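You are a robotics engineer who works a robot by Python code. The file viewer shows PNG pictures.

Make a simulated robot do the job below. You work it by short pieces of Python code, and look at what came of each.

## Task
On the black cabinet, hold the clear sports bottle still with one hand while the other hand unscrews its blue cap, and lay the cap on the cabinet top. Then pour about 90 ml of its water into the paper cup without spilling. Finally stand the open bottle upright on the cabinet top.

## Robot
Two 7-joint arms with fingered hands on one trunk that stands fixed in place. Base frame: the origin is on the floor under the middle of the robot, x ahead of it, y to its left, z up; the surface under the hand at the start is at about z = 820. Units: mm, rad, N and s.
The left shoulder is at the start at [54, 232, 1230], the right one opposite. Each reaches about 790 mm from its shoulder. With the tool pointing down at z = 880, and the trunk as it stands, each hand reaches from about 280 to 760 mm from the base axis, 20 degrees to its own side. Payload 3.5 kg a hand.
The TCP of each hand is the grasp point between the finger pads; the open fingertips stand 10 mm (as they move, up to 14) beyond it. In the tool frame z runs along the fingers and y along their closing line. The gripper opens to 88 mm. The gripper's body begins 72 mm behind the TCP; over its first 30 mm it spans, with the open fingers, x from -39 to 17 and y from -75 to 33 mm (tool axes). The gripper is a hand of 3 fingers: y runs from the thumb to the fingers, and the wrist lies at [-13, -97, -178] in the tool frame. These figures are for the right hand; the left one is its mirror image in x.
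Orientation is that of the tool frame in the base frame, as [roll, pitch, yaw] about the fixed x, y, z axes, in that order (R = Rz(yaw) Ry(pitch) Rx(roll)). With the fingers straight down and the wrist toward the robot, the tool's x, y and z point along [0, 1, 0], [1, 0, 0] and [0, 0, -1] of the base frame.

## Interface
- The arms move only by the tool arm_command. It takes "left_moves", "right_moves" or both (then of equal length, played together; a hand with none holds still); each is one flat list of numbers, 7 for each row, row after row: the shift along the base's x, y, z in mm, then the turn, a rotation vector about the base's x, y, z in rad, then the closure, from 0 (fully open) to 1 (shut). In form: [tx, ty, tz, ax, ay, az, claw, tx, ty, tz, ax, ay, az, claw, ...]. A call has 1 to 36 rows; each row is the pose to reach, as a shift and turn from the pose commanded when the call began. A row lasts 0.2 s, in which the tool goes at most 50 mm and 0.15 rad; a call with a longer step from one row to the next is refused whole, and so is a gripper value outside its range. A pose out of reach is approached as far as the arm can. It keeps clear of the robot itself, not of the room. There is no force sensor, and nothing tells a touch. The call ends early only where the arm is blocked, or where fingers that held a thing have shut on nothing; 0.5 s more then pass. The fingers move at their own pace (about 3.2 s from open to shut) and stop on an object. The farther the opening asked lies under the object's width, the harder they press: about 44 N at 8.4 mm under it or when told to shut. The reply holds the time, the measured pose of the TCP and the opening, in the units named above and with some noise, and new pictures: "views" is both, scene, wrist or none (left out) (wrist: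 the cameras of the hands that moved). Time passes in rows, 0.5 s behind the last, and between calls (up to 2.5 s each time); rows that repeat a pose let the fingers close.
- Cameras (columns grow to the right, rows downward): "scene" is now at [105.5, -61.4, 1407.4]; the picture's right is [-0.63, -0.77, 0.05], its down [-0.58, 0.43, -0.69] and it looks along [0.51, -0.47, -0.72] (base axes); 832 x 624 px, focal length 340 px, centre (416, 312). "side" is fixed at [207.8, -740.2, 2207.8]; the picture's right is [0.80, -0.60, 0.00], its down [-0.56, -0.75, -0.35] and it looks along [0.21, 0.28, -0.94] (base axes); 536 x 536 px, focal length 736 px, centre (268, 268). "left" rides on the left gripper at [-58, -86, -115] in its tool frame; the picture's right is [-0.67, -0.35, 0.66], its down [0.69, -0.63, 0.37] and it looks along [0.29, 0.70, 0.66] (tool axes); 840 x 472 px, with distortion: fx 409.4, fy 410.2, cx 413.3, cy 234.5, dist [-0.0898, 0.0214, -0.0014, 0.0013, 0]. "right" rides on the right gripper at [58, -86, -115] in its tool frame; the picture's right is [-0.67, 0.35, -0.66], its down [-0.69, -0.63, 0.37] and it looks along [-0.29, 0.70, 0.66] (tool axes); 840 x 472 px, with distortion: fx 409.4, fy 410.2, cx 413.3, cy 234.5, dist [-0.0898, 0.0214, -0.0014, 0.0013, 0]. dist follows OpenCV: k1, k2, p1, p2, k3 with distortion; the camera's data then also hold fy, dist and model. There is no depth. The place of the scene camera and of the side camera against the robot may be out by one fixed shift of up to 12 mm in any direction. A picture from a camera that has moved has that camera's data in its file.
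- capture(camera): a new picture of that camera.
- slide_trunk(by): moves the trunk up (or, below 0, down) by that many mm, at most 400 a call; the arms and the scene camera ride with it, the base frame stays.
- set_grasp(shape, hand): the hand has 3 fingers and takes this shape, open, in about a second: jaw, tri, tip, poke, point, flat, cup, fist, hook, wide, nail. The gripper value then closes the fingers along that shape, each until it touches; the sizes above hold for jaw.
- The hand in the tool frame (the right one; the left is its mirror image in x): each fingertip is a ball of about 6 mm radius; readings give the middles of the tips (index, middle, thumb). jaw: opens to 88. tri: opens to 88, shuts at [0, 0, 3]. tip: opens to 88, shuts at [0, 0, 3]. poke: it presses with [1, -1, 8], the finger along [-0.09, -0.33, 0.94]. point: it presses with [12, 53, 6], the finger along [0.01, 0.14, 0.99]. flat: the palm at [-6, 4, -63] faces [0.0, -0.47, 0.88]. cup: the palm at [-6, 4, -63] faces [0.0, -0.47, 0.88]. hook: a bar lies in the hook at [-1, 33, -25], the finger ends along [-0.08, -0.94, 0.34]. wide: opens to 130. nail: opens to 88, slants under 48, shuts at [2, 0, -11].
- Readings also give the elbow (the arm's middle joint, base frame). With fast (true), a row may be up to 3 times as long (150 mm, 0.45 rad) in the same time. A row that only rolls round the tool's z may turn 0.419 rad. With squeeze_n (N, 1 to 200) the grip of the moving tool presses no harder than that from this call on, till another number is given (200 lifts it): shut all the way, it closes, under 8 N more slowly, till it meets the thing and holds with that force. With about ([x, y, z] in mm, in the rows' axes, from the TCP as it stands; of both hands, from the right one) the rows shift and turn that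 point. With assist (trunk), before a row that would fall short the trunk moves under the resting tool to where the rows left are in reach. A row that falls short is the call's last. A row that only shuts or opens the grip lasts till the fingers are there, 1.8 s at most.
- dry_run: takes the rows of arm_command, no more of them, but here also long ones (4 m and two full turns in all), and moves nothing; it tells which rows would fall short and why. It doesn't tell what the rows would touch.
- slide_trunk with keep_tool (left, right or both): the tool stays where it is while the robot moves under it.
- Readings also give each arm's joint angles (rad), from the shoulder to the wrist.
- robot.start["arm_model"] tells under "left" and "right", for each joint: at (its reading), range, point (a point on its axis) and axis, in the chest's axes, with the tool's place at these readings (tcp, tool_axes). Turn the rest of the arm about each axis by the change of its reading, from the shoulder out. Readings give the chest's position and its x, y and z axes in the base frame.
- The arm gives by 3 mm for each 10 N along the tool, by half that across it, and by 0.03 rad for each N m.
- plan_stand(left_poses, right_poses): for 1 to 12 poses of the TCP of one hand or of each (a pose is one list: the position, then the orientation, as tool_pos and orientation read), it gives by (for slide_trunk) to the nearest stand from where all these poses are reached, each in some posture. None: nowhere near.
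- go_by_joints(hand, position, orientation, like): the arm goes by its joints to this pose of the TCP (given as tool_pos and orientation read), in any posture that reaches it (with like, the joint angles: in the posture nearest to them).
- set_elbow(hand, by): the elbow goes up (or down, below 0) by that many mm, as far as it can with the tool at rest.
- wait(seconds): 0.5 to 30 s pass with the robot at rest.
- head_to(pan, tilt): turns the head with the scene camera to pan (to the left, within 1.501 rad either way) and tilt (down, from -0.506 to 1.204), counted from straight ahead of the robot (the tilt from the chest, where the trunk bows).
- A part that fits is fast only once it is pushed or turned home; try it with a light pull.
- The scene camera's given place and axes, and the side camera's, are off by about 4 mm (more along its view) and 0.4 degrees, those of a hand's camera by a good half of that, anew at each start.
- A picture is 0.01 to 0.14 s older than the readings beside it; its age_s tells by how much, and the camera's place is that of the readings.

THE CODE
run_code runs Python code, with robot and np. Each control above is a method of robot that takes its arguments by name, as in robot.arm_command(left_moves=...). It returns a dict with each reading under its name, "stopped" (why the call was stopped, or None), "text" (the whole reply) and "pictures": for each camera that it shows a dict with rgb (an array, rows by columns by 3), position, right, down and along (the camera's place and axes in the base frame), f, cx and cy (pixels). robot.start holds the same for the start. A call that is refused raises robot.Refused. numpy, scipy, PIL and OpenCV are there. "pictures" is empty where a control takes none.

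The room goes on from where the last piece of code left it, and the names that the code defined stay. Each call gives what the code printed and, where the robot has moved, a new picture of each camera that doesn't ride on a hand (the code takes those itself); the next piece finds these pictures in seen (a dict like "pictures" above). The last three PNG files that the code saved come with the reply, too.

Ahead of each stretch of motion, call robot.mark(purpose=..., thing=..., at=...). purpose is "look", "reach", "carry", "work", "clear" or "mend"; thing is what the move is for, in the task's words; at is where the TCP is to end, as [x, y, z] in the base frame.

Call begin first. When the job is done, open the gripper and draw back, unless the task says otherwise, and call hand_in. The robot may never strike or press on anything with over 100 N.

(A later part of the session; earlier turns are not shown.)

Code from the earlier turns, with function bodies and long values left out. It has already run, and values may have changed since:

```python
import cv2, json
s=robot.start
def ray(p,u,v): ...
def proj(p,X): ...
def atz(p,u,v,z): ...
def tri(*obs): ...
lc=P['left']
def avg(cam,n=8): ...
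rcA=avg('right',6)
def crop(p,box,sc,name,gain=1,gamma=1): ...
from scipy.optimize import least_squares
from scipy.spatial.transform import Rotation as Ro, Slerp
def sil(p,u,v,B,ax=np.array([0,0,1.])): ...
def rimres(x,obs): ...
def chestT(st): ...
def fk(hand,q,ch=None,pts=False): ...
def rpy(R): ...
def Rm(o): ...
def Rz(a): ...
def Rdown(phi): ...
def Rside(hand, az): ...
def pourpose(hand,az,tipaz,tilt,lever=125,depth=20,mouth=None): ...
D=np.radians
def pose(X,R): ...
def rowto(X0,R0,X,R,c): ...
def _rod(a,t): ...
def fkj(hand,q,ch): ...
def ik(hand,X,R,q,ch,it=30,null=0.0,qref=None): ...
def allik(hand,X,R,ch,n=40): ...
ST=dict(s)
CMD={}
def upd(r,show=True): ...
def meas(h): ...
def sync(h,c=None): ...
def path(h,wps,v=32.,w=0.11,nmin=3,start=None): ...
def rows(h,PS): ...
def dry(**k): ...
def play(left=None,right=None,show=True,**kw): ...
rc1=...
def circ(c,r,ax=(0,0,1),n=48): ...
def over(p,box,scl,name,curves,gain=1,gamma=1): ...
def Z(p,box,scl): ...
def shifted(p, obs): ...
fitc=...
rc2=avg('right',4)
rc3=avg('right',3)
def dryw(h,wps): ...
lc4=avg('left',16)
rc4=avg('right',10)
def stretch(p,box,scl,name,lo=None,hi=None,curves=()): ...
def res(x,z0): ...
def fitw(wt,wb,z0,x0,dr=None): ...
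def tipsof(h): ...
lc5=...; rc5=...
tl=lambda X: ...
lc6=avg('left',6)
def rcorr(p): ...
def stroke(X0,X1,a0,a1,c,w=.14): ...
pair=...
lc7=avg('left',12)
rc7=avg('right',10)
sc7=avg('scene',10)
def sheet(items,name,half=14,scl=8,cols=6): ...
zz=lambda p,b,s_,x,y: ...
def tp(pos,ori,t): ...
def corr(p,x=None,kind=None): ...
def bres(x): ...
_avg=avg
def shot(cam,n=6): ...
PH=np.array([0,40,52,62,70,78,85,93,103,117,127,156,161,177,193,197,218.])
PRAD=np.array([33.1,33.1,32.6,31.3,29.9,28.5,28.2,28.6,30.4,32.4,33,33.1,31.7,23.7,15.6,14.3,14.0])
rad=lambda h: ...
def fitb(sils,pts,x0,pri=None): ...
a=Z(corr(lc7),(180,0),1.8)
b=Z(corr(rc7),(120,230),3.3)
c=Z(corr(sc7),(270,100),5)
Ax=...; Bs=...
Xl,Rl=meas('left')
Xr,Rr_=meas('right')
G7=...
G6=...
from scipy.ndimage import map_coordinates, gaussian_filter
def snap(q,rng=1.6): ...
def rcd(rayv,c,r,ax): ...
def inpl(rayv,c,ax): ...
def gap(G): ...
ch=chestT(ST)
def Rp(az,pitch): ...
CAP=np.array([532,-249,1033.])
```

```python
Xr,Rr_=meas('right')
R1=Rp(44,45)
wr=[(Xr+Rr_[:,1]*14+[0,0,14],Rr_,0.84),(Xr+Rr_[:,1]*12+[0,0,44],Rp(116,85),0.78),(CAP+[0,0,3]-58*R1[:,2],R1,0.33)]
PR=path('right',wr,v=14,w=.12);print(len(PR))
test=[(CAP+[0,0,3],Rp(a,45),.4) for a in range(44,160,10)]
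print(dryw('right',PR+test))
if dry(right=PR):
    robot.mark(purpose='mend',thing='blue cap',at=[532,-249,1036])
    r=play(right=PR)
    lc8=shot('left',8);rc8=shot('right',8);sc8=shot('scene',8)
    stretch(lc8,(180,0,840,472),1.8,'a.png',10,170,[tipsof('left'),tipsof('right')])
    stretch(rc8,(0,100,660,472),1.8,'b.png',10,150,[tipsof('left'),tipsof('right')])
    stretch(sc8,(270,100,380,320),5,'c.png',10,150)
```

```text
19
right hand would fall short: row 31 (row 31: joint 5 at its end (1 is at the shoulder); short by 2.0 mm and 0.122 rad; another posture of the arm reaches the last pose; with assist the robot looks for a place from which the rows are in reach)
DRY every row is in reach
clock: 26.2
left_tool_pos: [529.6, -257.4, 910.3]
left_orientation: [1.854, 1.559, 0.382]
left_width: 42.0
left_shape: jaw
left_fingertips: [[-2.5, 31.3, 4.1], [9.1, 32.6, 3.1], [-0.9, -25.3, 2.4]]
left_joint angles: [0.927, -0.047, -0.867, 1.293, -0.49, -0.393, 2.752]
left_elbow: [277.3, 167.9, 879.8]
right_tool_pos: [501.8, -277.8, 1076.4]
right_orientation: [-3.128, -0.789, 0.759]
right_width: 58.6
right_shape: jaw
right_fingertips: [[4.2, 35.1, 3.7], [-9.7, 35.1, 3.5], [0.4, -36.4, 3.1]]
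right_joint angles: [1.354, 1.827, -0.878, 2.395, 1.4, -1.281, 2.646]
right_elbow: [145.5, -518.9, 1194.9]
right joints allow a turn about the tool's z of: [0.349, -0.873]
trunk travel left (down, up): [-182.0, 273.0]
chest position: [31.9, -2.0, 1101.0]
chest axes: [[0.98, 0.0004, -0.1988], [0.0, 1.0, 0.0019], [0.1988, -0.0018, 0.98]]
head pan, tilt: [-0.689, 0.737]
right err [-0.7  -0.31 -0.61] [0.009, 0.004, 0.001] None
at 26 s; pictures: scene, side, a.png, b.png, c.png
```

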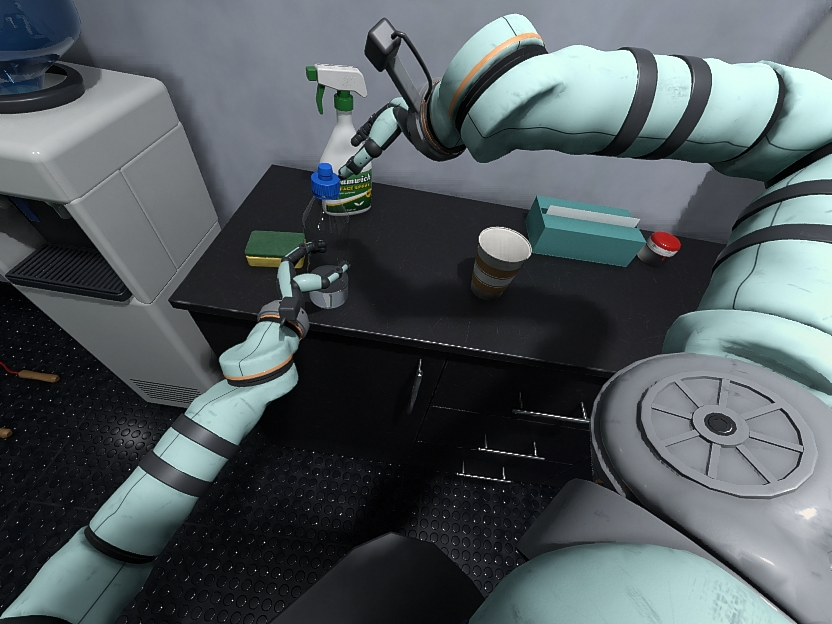

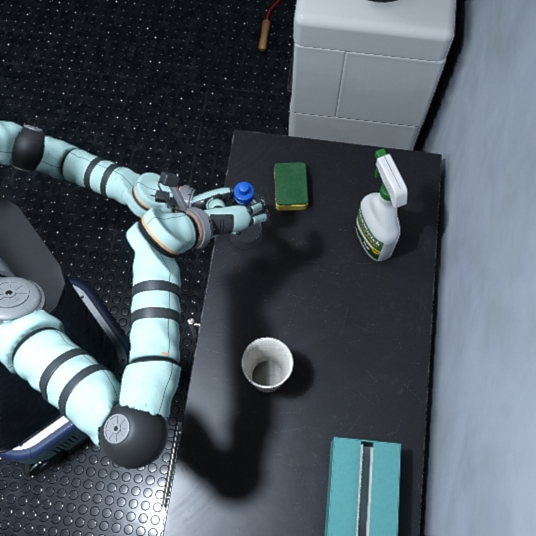

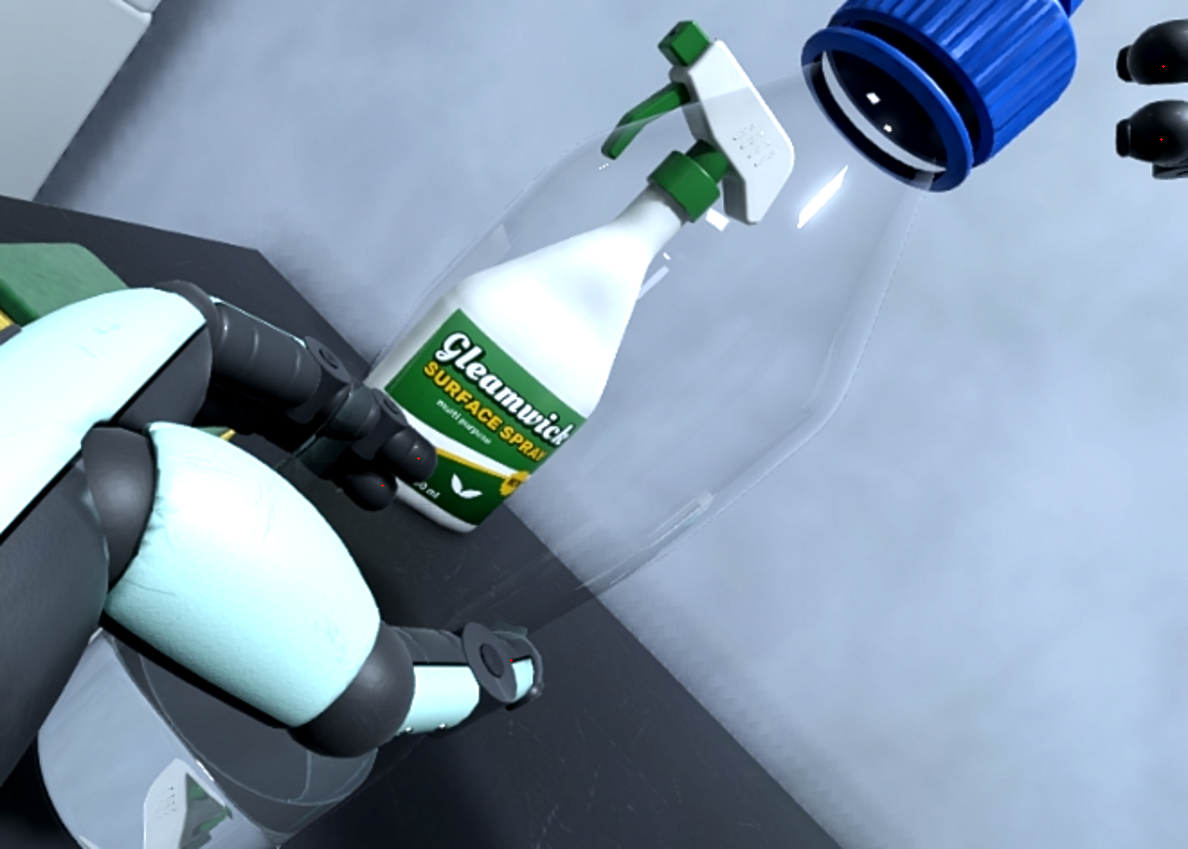

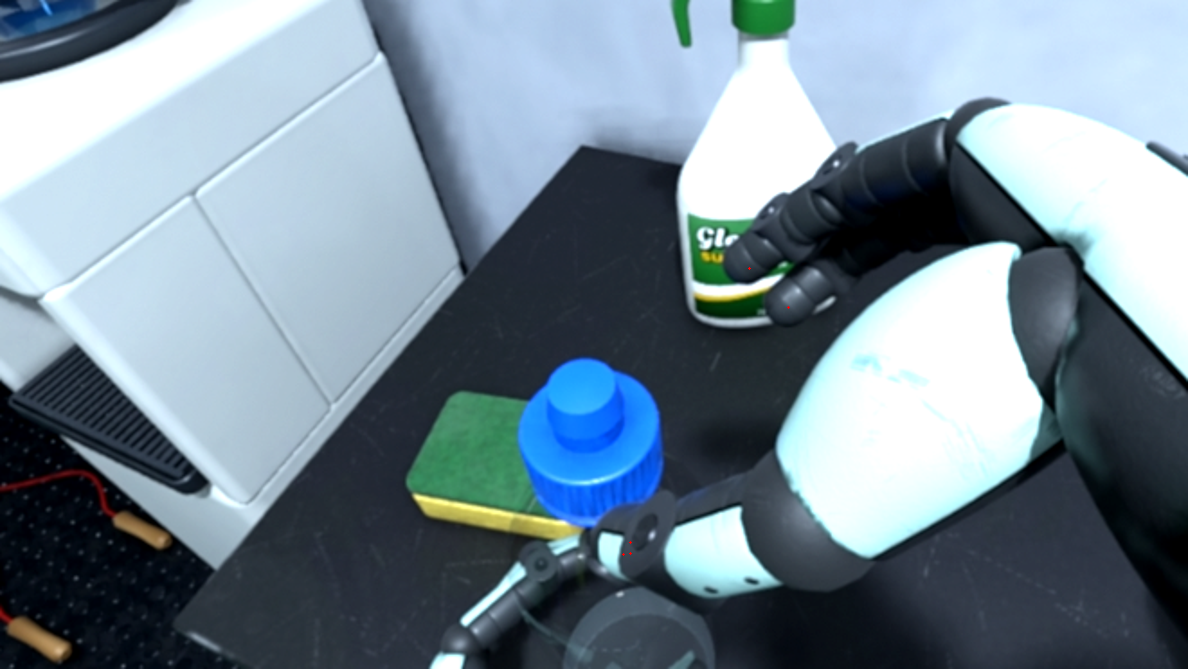

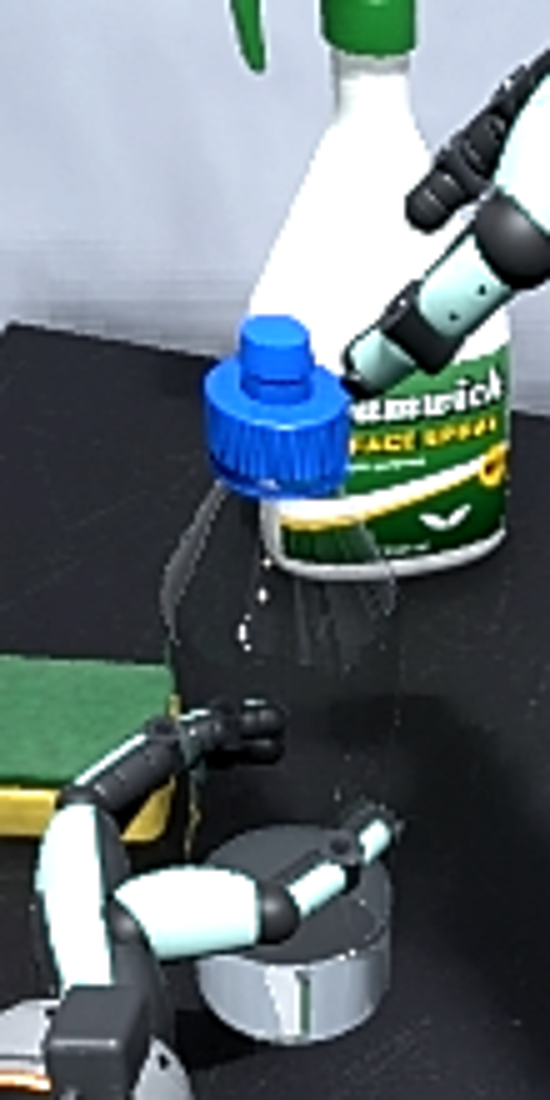

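```python
a=Z(lc8,(180,0),1.8);b=Z(rc8,(0,100),1.8);c=Z(sc8,(270,100),5)
Bs,Ax=fitb([a(*q) for q in[(770,78),(580,145),(500,220),(425,297),(372,362),(922,205),(838,403),(710,515),(600,595),(365,775),(290,835)]]+[c(*q) for q in[(162,600),(190,830),(398,600),(402,740),(392,900),(388,975),(200,975)]],
  [(a(887,109),200.5),(b(581,386),237.5),(c(274,331),237.5)],[535,-245,822,0,0,1])
print(tri(b(581,386),c(274,331)),Bs+213*Ax,Bs+237.5*Ax)
Xr,Rr_=meas('right');print(tipsof('right'),tri(b(748,258),a(1160,52),c(428,208)),tri(b(790,302),a(1160,132)))
```

```text
base [ 536.5  -245.37  823.34] axis [-0.04, -0.034, 0.999] tilt 3.0 rms 0.79
(array([ 530.31, -254.65, 1057.31]), [np.float64(0.13207469915871528), np.float64(0.1320746991587232)]) [ 528.02 -252.53 1036.05] [ 527.05 -253.35 1060.52]
[[ 530.22 -299.15 1076.44]
 [ 523.01 -305.99 1066.71]
 [ 478.27 -249.9  1074.85]] (array([ 532.21, -299.42, 1078.44]), [np.float64(0.43059740243261874), np.float64(1.0720397354088287), np.float64(0.6445259678607644)]) (array([ 523.99, -306.4 , 1067.91]), [np.float64(0.5087595279576645), np.float64(0.5087595279577268)])
at 26 s; pictures: none, as the robot has not moved
```

```python
AX=np.array([-.028,-.03,1]);AX/=np.linalg.norm(AX);RT=Ro.from_rotvec(np.cross([0,0,1],AX)).as_matrix()
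CAP=np.array([529.2,-253.7,1033.3]);G=np.array([-1.8,-.5,2.5])
def cp(az,c,pitch=45,up=0.,g=None):
    R=RT@Rp(az,pitch);return (CAP+AX*up-R@(G if g is None else g),R,c)
PR=path('right',[cp(36,.45)],v=16)
print(dryw('right',PR+[cp(a,.45) for a in range(44,160,10)]))
if dry(right=PR):
    robot.mark(purpose='reach',thing='blue cap',at=PR[-1][0].round().tolist())
    r=play(right=PR)
    lc9=shot('left',5);rc9=shot('right',5);sc9=shot('scene',5)
    cc=[tipsof('right'),circ(CAP+8*AX,17,AX)]
    stretch(lc9,(590,0,840,140),4.5,'a.png',0,150,cc)
    stretch(rc9,(300,200,520,440),4,'b.png',0,150,cc)
    stretch(sc9,(290,140,370,220),10,'c.png',0,150,cc)
```

```text
right hand would fall short: row 18 (row 18: joint 5 at its end (1 is at the shoulder); short by 2.0 mm and 0.122 rad; another posture of the arm reaches the last pose; with assist the robot looks for a place from which the rows are in reach)
DRY every row is in reach
clock: 27.6
left_tool_pos: [529.8, -257.4, 910.4]
left_orientation: [1.854, 1.559, 0.382]
left_width: 42.2
left_shape: jaw
left_fingertips: [[-5.7, 30.9, 3.4], [7.9, 33.7, 2.9], [2.1, -24.4, 2.6]]
left_joint angles: [0.927, -0.047, -0.867, 1.293, -0.489, -0.394, 2.752]
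left_elbow: [277.3, 167.9, 879.8]
right_tool_pos: [527.8, -255.2, 1033.7]
right_orientation: [-3.114, -0.822, 0.608]
right_width: 48.5
right_shape: jaw
right_fingertips: [[5.0, 30.0, 4.2], [-9.3, 29.9, 2.7], [-0.1, -30.7, 2.8]]
right_joint angles: [1.332, 1.571, -0.951, 2.382, 1.253, -1.595, 3.009]
right_elbow: [214.2, -507.3, 1158.0]
right joints allow a turn about the tool's z of: [0.0, -1.396]
trunk travel left (down, up): [-182.0, 273.0]
chest position: [32.2, -1.8, 1101.0]
chest axes: [[0.98, 0.0003, -0.1991], [0.0, 1.0, 0.0017], [0.1991, -0.0017, 0.98]]
head pan, tilt: [-0.689, 0.737]
right err [-1.21 -0.71 -2.61] [0.007, 0.009, -0.0] None
at 28 s; pictures: scene, side, a.png, b.png, c.png
```

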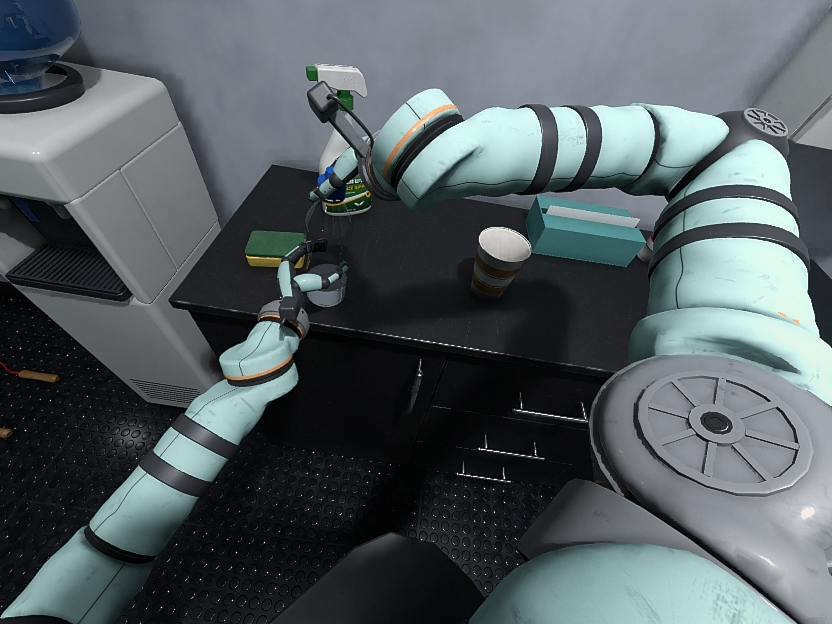

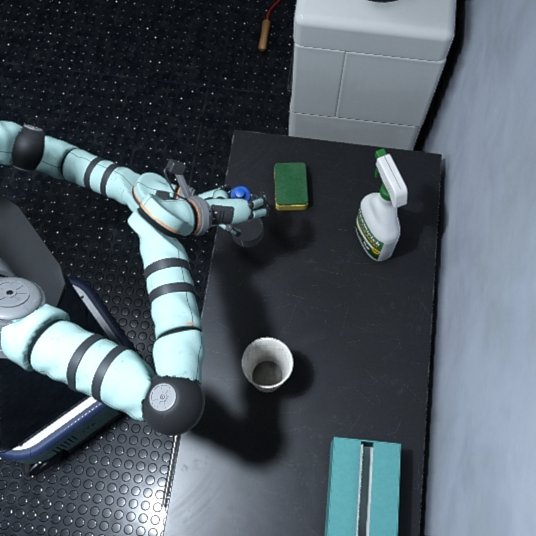

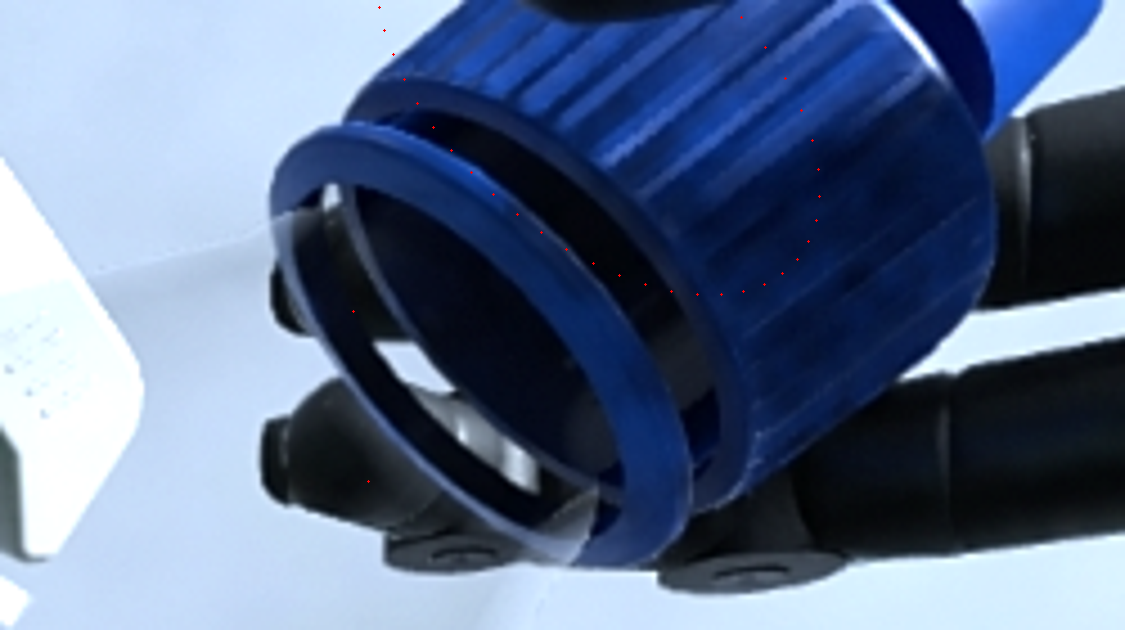

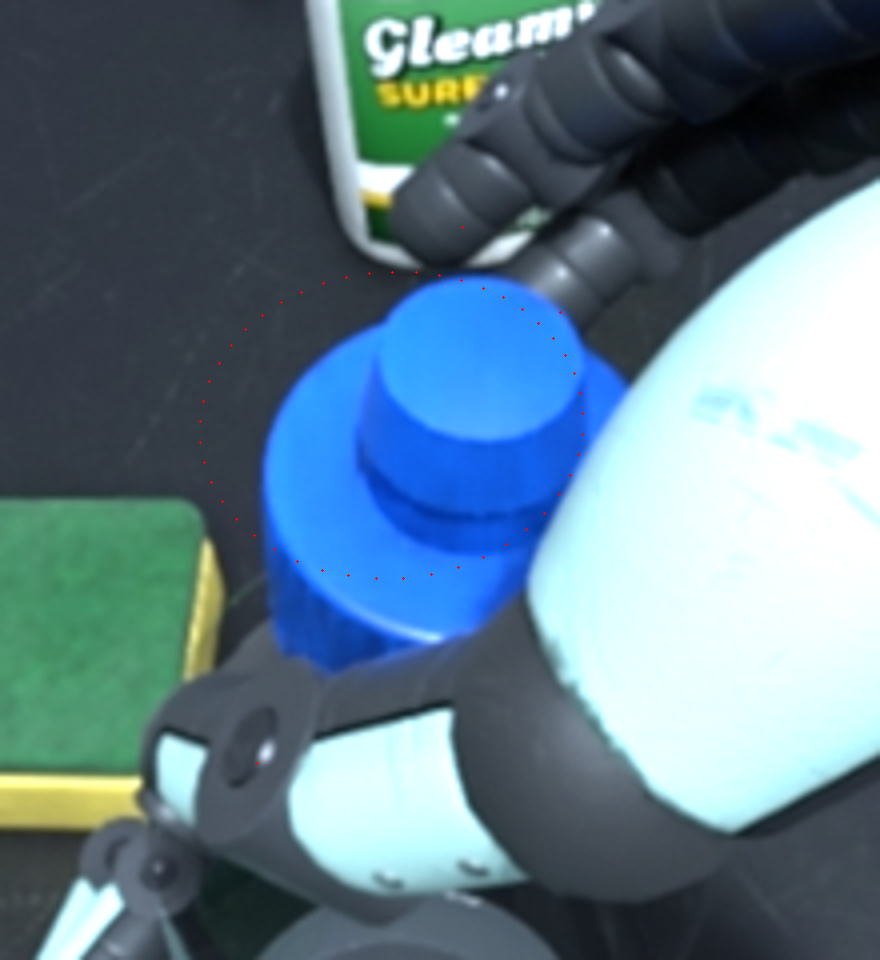

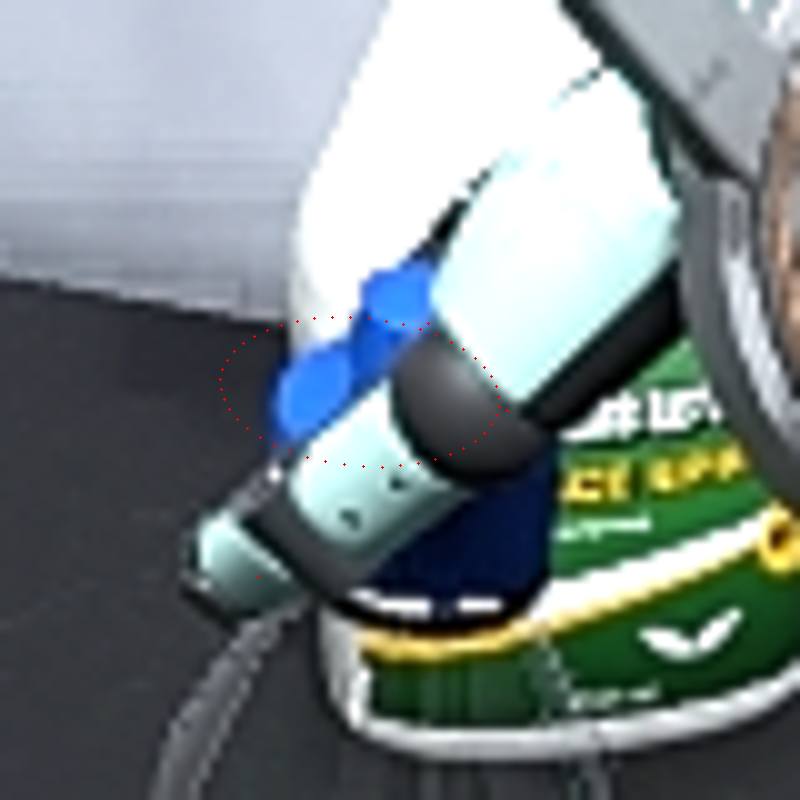

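```python
def bluemask(p):
    a=p['rgb'].astype(int);return (a[...,2]>a[...,0]*2.2+8)&(a[...,2]>a[...,1]*1.5)
def ringedge(p):
    m=bluemask(p);m[:,:560]=0;m=cv2.morphologyEx(m.astype(np.uint8),cv2.MORPH_OPEN,np.ones((2,2)));ys,xs=np.nonzero(m);return int(xs.min()),int(ys.max())
print(ringedge(lc6),ringedge(lc7),ringedge(lc8),ringedge(lc9))
for i in range(3):
    r=robot.wait(seconds=0.5);upd(r,False)
    print(r['clock'],r['left_tool_pos'],r['left_width'],r['left_fingertips'],r['right_fingertips'],ringedge(shot('left',2)))
```

```text
(625, 100) (667, 149) (628, 105) (655, 124)
28.1 [529.6, -257.3, 910.3] 42.5 [[-5.7, 30.9, 3.4], [7.9, 33.7, 2.9], [1.2, -26.5, 2.5]] [[5.0, 30.0, 4.2], [-9.3, 29.9, 2.7], [-0.1, -30.7, 2.8]] (655, 124)
28.6 [529.5, -257.4, 910.3] 42.5 [[-5.7, 30.9, 3.4], [9.1, 33.4, 2.0], [-1.1, -25.3, 2.4]] [[5.0, 30.0, 4.2], [-9.3, 29.9, 2.7], [-0.1, -30.7, 2.8]] (644, 114)
29.1 [529.6, -257.4, 910.3] 42.5 [[-5.7, 30.9, 3.4], [9.1, 33.4, 2.0], [-1.1, -25.3, 2.4]] [[5.0, 30.0, 4.2], [-9.3, 29.9, 2.7], [-0.1, -30.7, 2.8]] (645, 113)
at 29 s; pictures: scene, side
```

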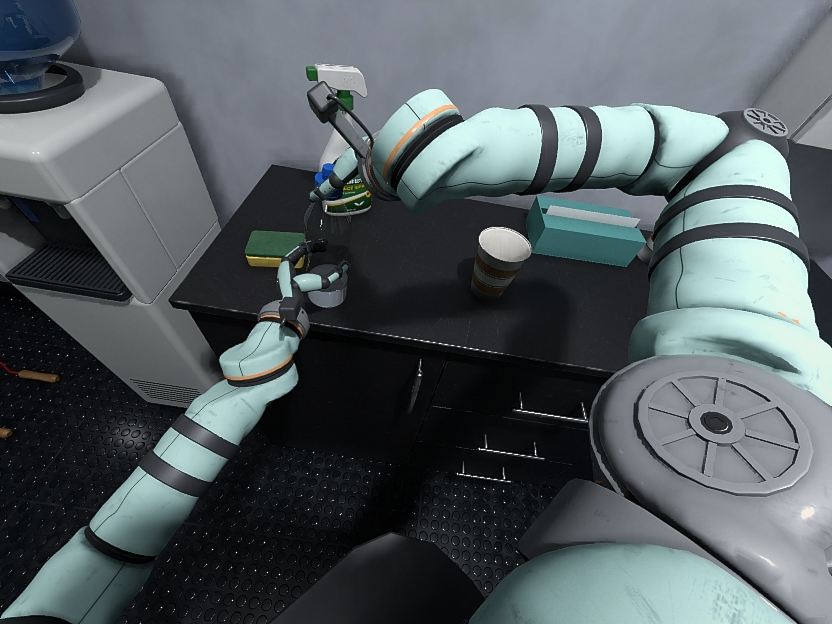

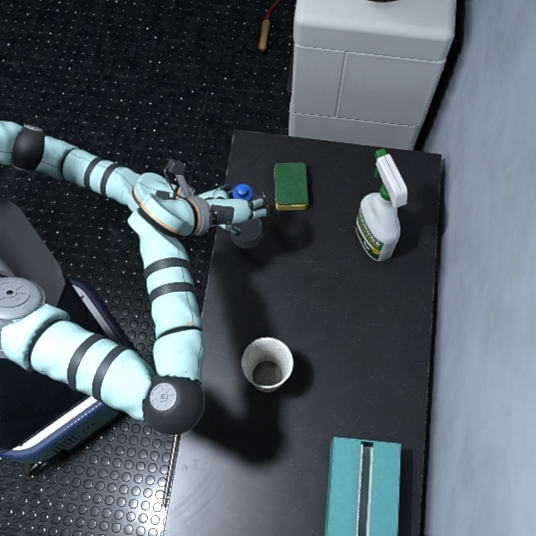

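```python
sync('left',1.0)
Xl0,Rl0,_=CMD['left']
robot.mark(purpose='mend',thing='clear sports bottle',at=(Xl0+[0,0,-5]).round().tolist())
r=play(left=[(Xl0+[0,0,-z],Rl0,1.0) for z in(1,2.5,4,5)],squeeze_n=22,show=False)
for i in range(3):
    print(r['clock'],r['left_tool_pos'],r['left_width'],r['left_fingertips'],ringedge(shot('left',2)))
    if i<2: r=robot.wait(seconds=0.5);upd(r,False)
lc9=shot('left',6);rc9=shot('right',5);sc9=shot('scene',6)
stretch(lc9,(180,0,840,472),1.8,'a.png',10,170,[tipsof('left'),tipsof('right')])
stretch(rc9,(300,200,520,440),4,'b.png',0,150,cc)
stretch(sc9,(270,100,380,320),5,'c.png',10,150)
```

```text
left err [-1.2  0.9  1.2] [-0.002, -0.003, -0.001] None
30.4 [528.4, -256.5, 906.5] 46.2 [[-4.9, 31.7, 4.0], [9.7, 33.0, 2.7], [-3.1, -26.8, 2.3]] (626, 100)
30.9 [528.3, -256.6, 906.6] 46.6 [[-4.9, 31.7, 4.0], [9.7, 33.0, 2.7], [-3.3, -27.0, 3.0]] (627, 102)
31.4 [528.1, -256.7, 906.6] 47.7 [[-4.9, 31.7, 4.0], [9.7, 33.0, 2.7], [-3.3, -27.0, 3.0]] (629, 103)
at 31 s; pictures: scene, side, a.png, b.png, c.png
```

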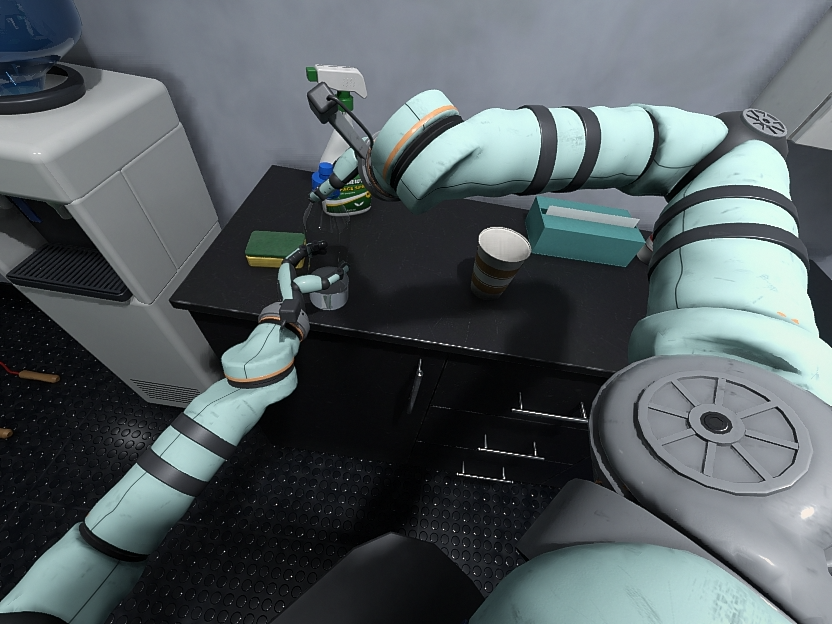

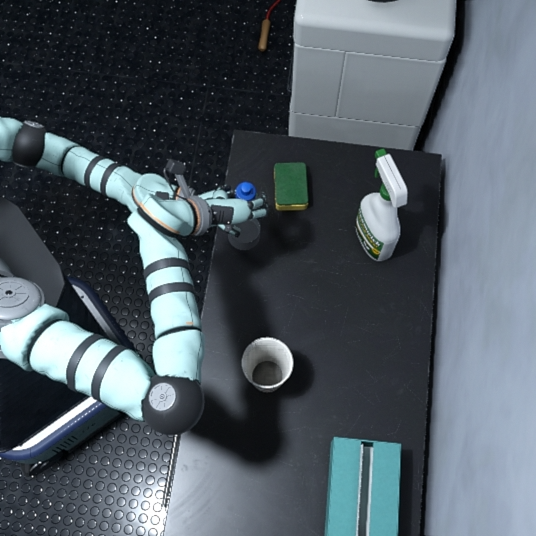

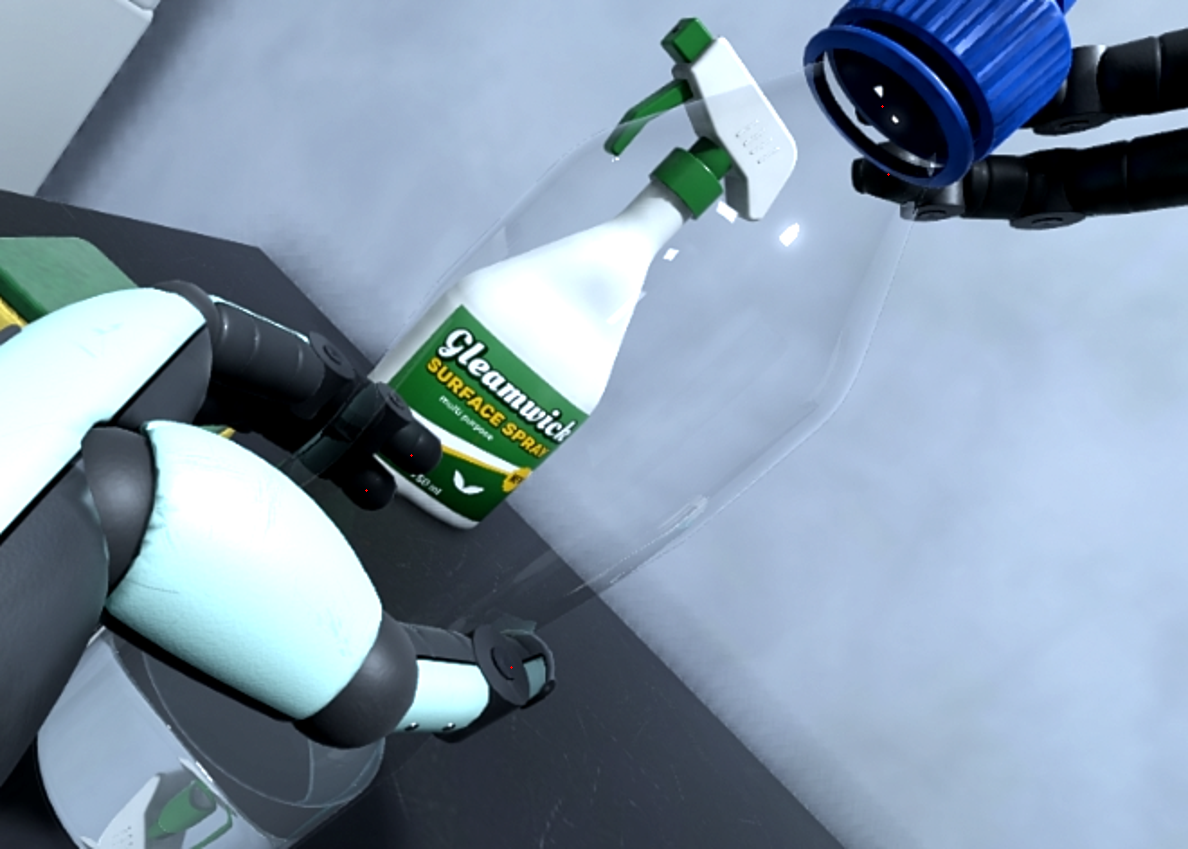

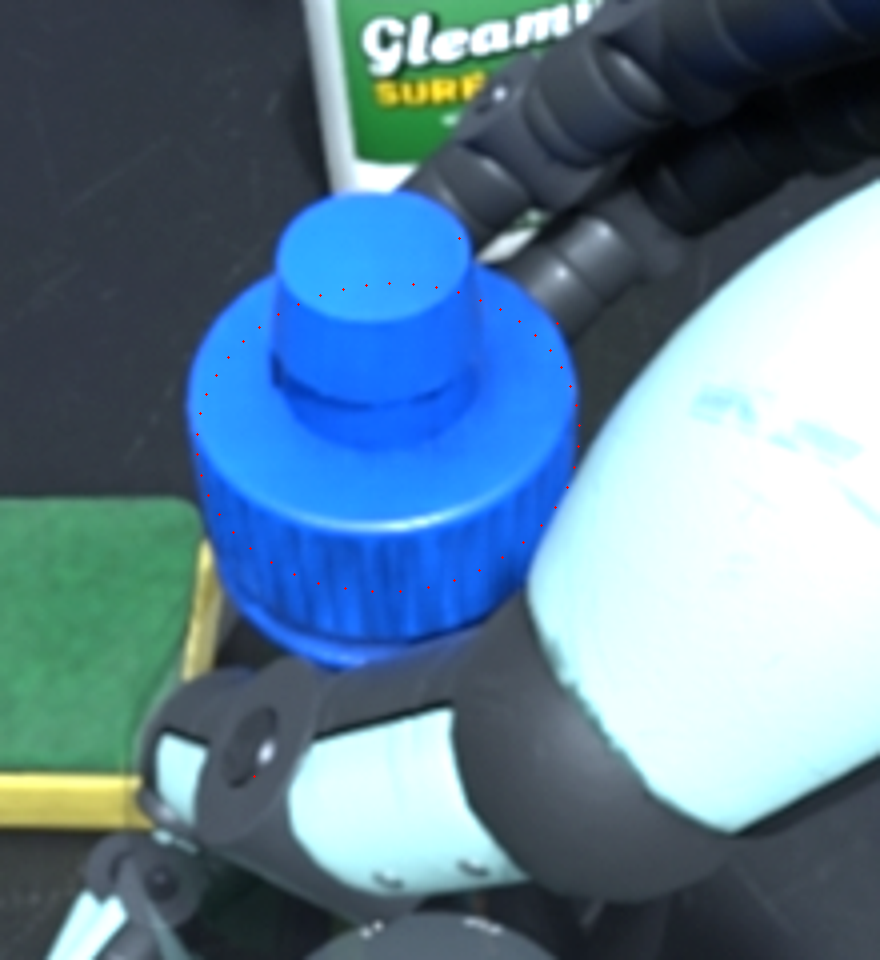

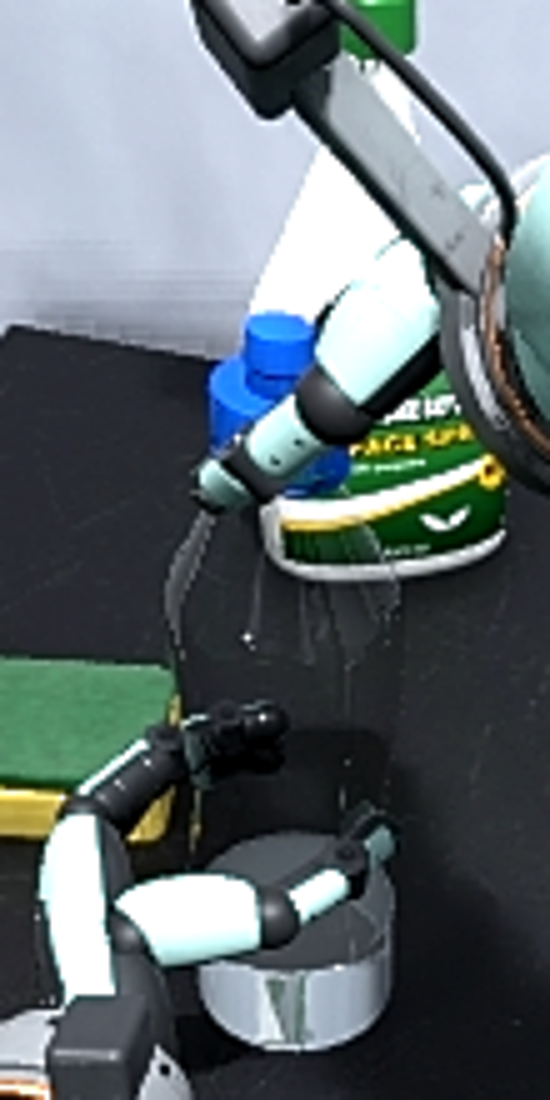

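```python
# fixed hand-camera mounts (mean of the poses given so far), to be rid of per-picture noise
def mount(ps):
    T=[];A=[]
    for p,pos,ori in ps:
        R=Rm(ori);T.append(R.T@(p['position']-pos));A.append(R.T@np.stack([p['right'],p['down'],p['along']],1))
    return np.mean(T,0),Ro.from_matrix(A).mean().as_matrix(),np.std(T,0)
MT={'right':mount([(rcA,s['right_tool_pos'],s['right_orientation']),(rc1,[551.7,-635.9,1086.5],[-3.138,-.001,.784]),(rc2,[552.9,-644.8,1036.4],[3.14,.001,.784]),(rc3,[553,-644.7,1036.5],[3.14,0,.784]),(rc4,[534.9,-253.4,1036.6],[3.136,.006,.558]),(rc5,[532.4,-250,1035.7],[3.136,.003,.561]),(rc7,[534.4,-246.7,1037.7],[3.131,.005,2.207])]),
 'left':mount([(lc,s['left_tool_pos'],s['left_orientation']),(lc4,[527,-164.7,918.7],[1.926,1.568,.456]),(lc5,[535.3,-263.6,907.8],[1.273,1.568,-.199]),(lc6,[529.9,-256.2,907.1],[1.788,1.566,.317]),(lc7,[527.8,-257.3,909.9],[1.892,1.55,.419])])}
print(MT)
def shot(cam,n=6):
    p=_avg(cam,n);p['kind']=cam
    if cam in MT:
        X,R=meas(cam);p['position']=X+R@MT[cam][0];p['right'],p['down'],p['along']=(R@MT[cam][1]).T
    return corr(p)
lc9=shot('left',6);rc9=shot('right',5)
a=Z(lc9,(180,0),1.8);b=Z(rc9,(300,200),4);c=Z(sc9,(270,100),5)
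Bs,Ax=fitb([a(*q) for q in[(770,75),(580,142),(500,222),(425,305),(372,362),(915,220),(840,398),(710,515),(610,585),(390,765),(305,835)]]+[c(*q) for q in[(165,600),(192,830),(402,600),(405,740),(395,900),(392,985),(200,980)]],
  [(a(889,106),200.5),(b(375,255),237.5),(c(278,328),237.5)],[535,-245,822,0,0,1])
Xr,Rr_=meas('right');n=tri(b(375,255),c(278,328));print(n,Bs+213*Ax)
top=[b(*q) for q in[(187,400),(210,330),(270,280),(490,266),(550,315),(578,390),(545,460),(470,510),(380,528),(280,510),(215,465)]]
for z in(1039,1042,1045): print(z,fitc(top,z))
print('tips',tipsof('right'),tri(a(882,178),b(548,290)),tri(b(215,735),c(220,490)),sep='\n')
```

```text
{'right': (array([  58.91,  -84.36, -115.03]), array([[-0.67, -0.69, -0.28],
       [ 0.35, -0.63,  0.7 ],
       [-0.66,  0.37,  0.66]]), array([1.33, 0.63, 0.79])), 'left': (array([ -58.24,  -86.77, -114.9 ]), array([[-0.67,  0.69,  0.29],
       [-0.35, -0.63,  0.69],
       [ 0.66,  0.37,  0.66]]), array([0.7 , 0.59, 1.01]))}
base [ 531.76 -243.15  822.82] axis [-0.006, -0.055, 0.998] tilt 3.1 rms 0.83
(array([ 535.62, -259.32, 1054.89]), [np.float64(1.0252359361993866), np.float64(1.0252359361991439)]) [ 530.51 -254.76 1035.5 ]
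1039 (array([ 535.19, -259.41,   17.68]), np.float64(0.8))
1042 (array([ 532.94, -258.3 ,   17.23]), np.float64(0.78))
1045 (array([ 530.68, -257.2 ,   16.79]), np.float64(0.76))
tips
[[ 551.28 -276.27 1035.64]
 [ 542.35 -282.41 1026.19]
 [ 511.94 -229.77 1034.  ]]
(array([ 545.92, -285.06, 1025.13]), [np.float64(1.0487943126754637), np.float64(1.048794312675457)])
(array([ 518.3 , -230.31, 1027.65]), [np.float64(0.40514774305607226), np.float64(0.4051477430560365)])
at 31 s; pictures: none, as the robot has not moved
```

```python
AX=np.array([-.008,-.048,1]);AX/=np.linalg.norm(AX);RT=Ro.from_rotvec(np.cross([0,0,1],AX)).as_matrix()
CAP=CAP+[3.3,-1.3,2]
r=play(right=[cp(39,.5),cp(39,1.0)],squeeze_n=30,show=False)
def stat(): print(ST['clock'],ST['stopped'],'R',ST['right_tool_pos'],ST['right_width'],ST['right_fingertips'],'\n    L',ST['left_tool_pos'],ST['left_width'],ST['left_fingertips'])
stat();lA=shot('left',5);rA=shot('right',4)
robot.mark(purpose='work',thing='blue cap',at=CAP.round().tolist())
r=play(right=[cp(a,1.0) for a in(42,47,53,59,64)],show=False);stat()
lB=shot('left',5);rB=shot('right',4)
pair([lA,lB],(590,0,840,135),4.5,'a.png',2.2);pair([rA,rB],(300,230,520,410),3.5,'b.png',1.6)
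```

```text
right err [ 0.29 -0.86  0.1 ] [-0.002, 0.0, 0.002] None
33.8 None R [532.7, -256.7, 1038.4] 22.1 [[7.2, 15.0, 3.4], [-9.8, 19.9, 2.9], [-1.0, -19.1, 2.1]] 
    L [526.6, -258.0, 907.6] 48.4 [[-4.9, 31.7, 4.0], [8.7, 32.3, 1.9], [-0.3, -27.0, 3.1]]
right err [ 0.29 -0.69  1.09] [-0.002, 0.003, 0.002] None
35.3 None R [533.0, -256.5, 1039.4] 9.7 [[3.6, 6.2, 2.6], [-7.5, 4.9, -1.3], [2.6, 0.9, -3.4]] 
    L [525.0, -259.0, 908.3] 48.7 [[-5.9, 30.4, 4.6], [8.7, 32.3, 1.9], [0.8, -27.7, 3.0]]
at 35 s; pictures: scene, side, a.png, b.png
```

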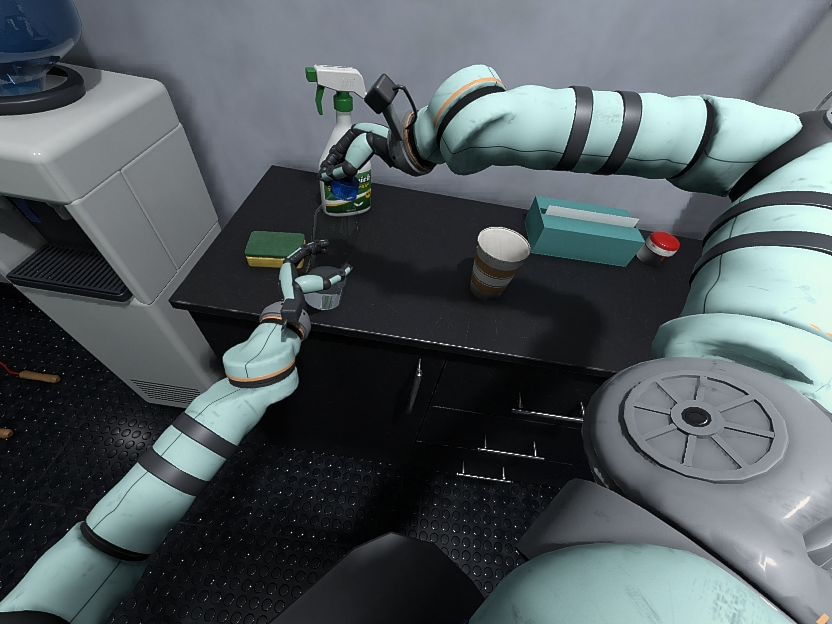

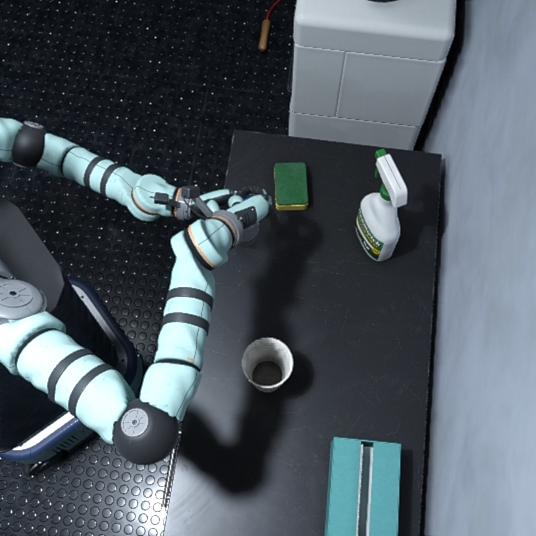

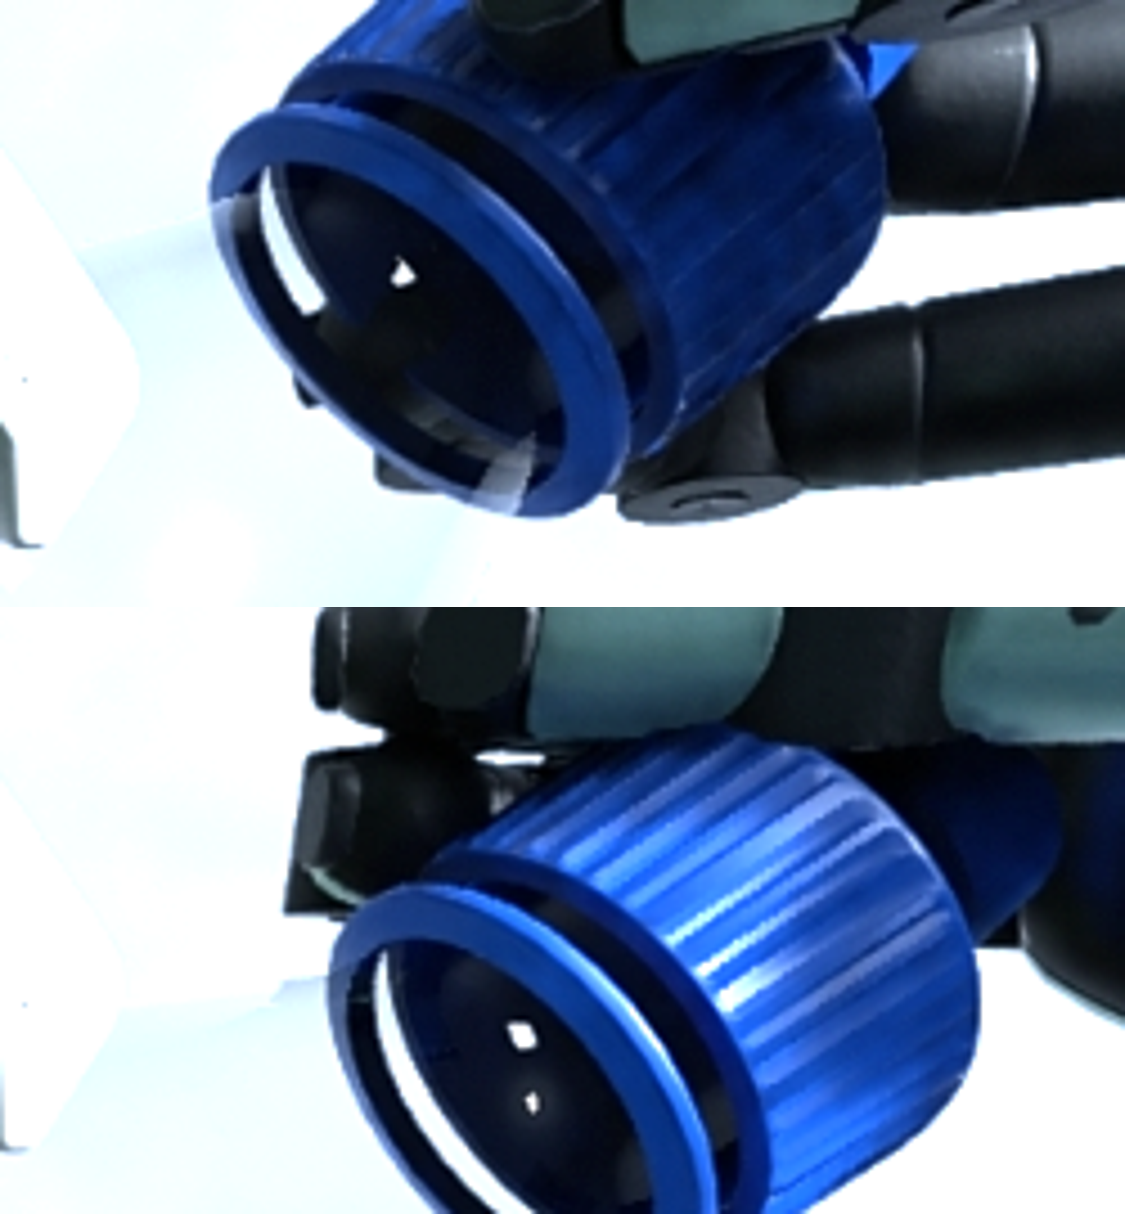

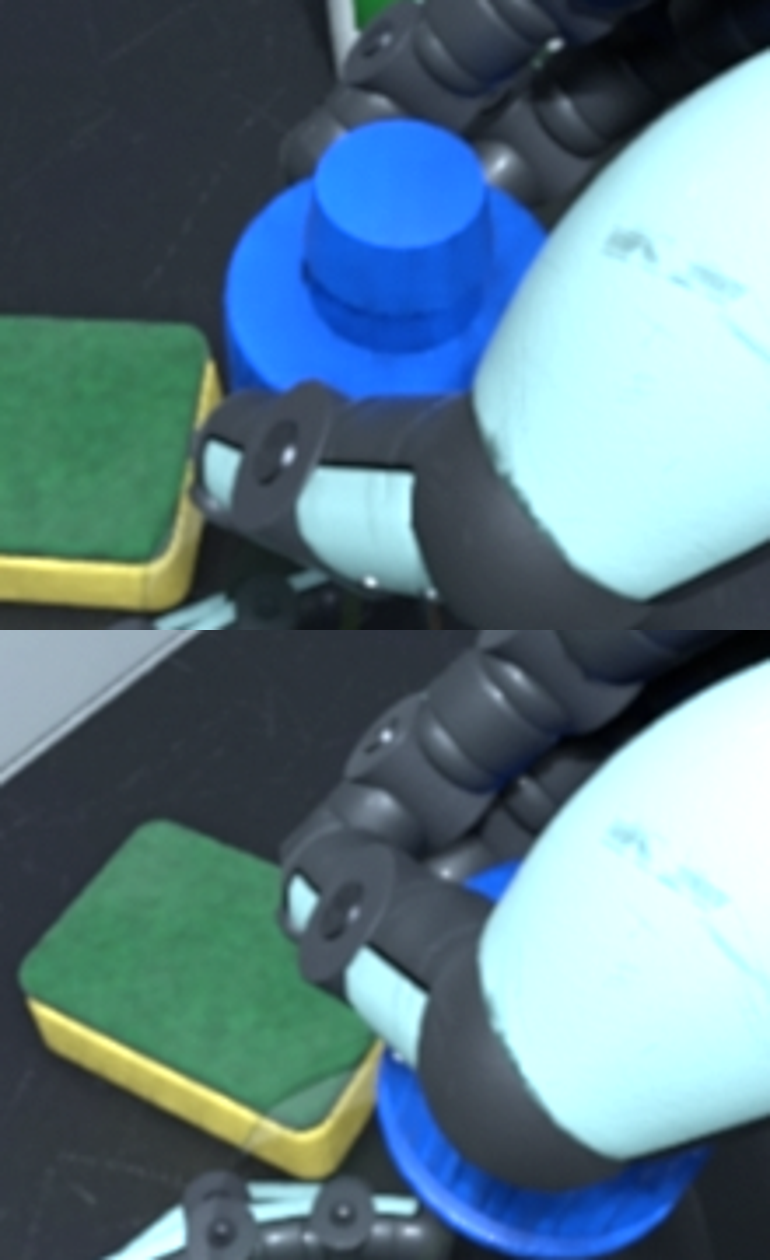

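```python
lB=shot('left',12);sB=shot('scene',8)
stretch(lB,(645,0,840,165),6,'a.png',0,170)
stretch(lA,(615,0,810,135),6,'b.png',0,140)
stretch(lB,(180,0,840,472),1.8,'c.png',10,170,[tipsof('left'),tipsof('right')])
```

```text
at 35 s; pictures: a.png, b.png, c.png
```

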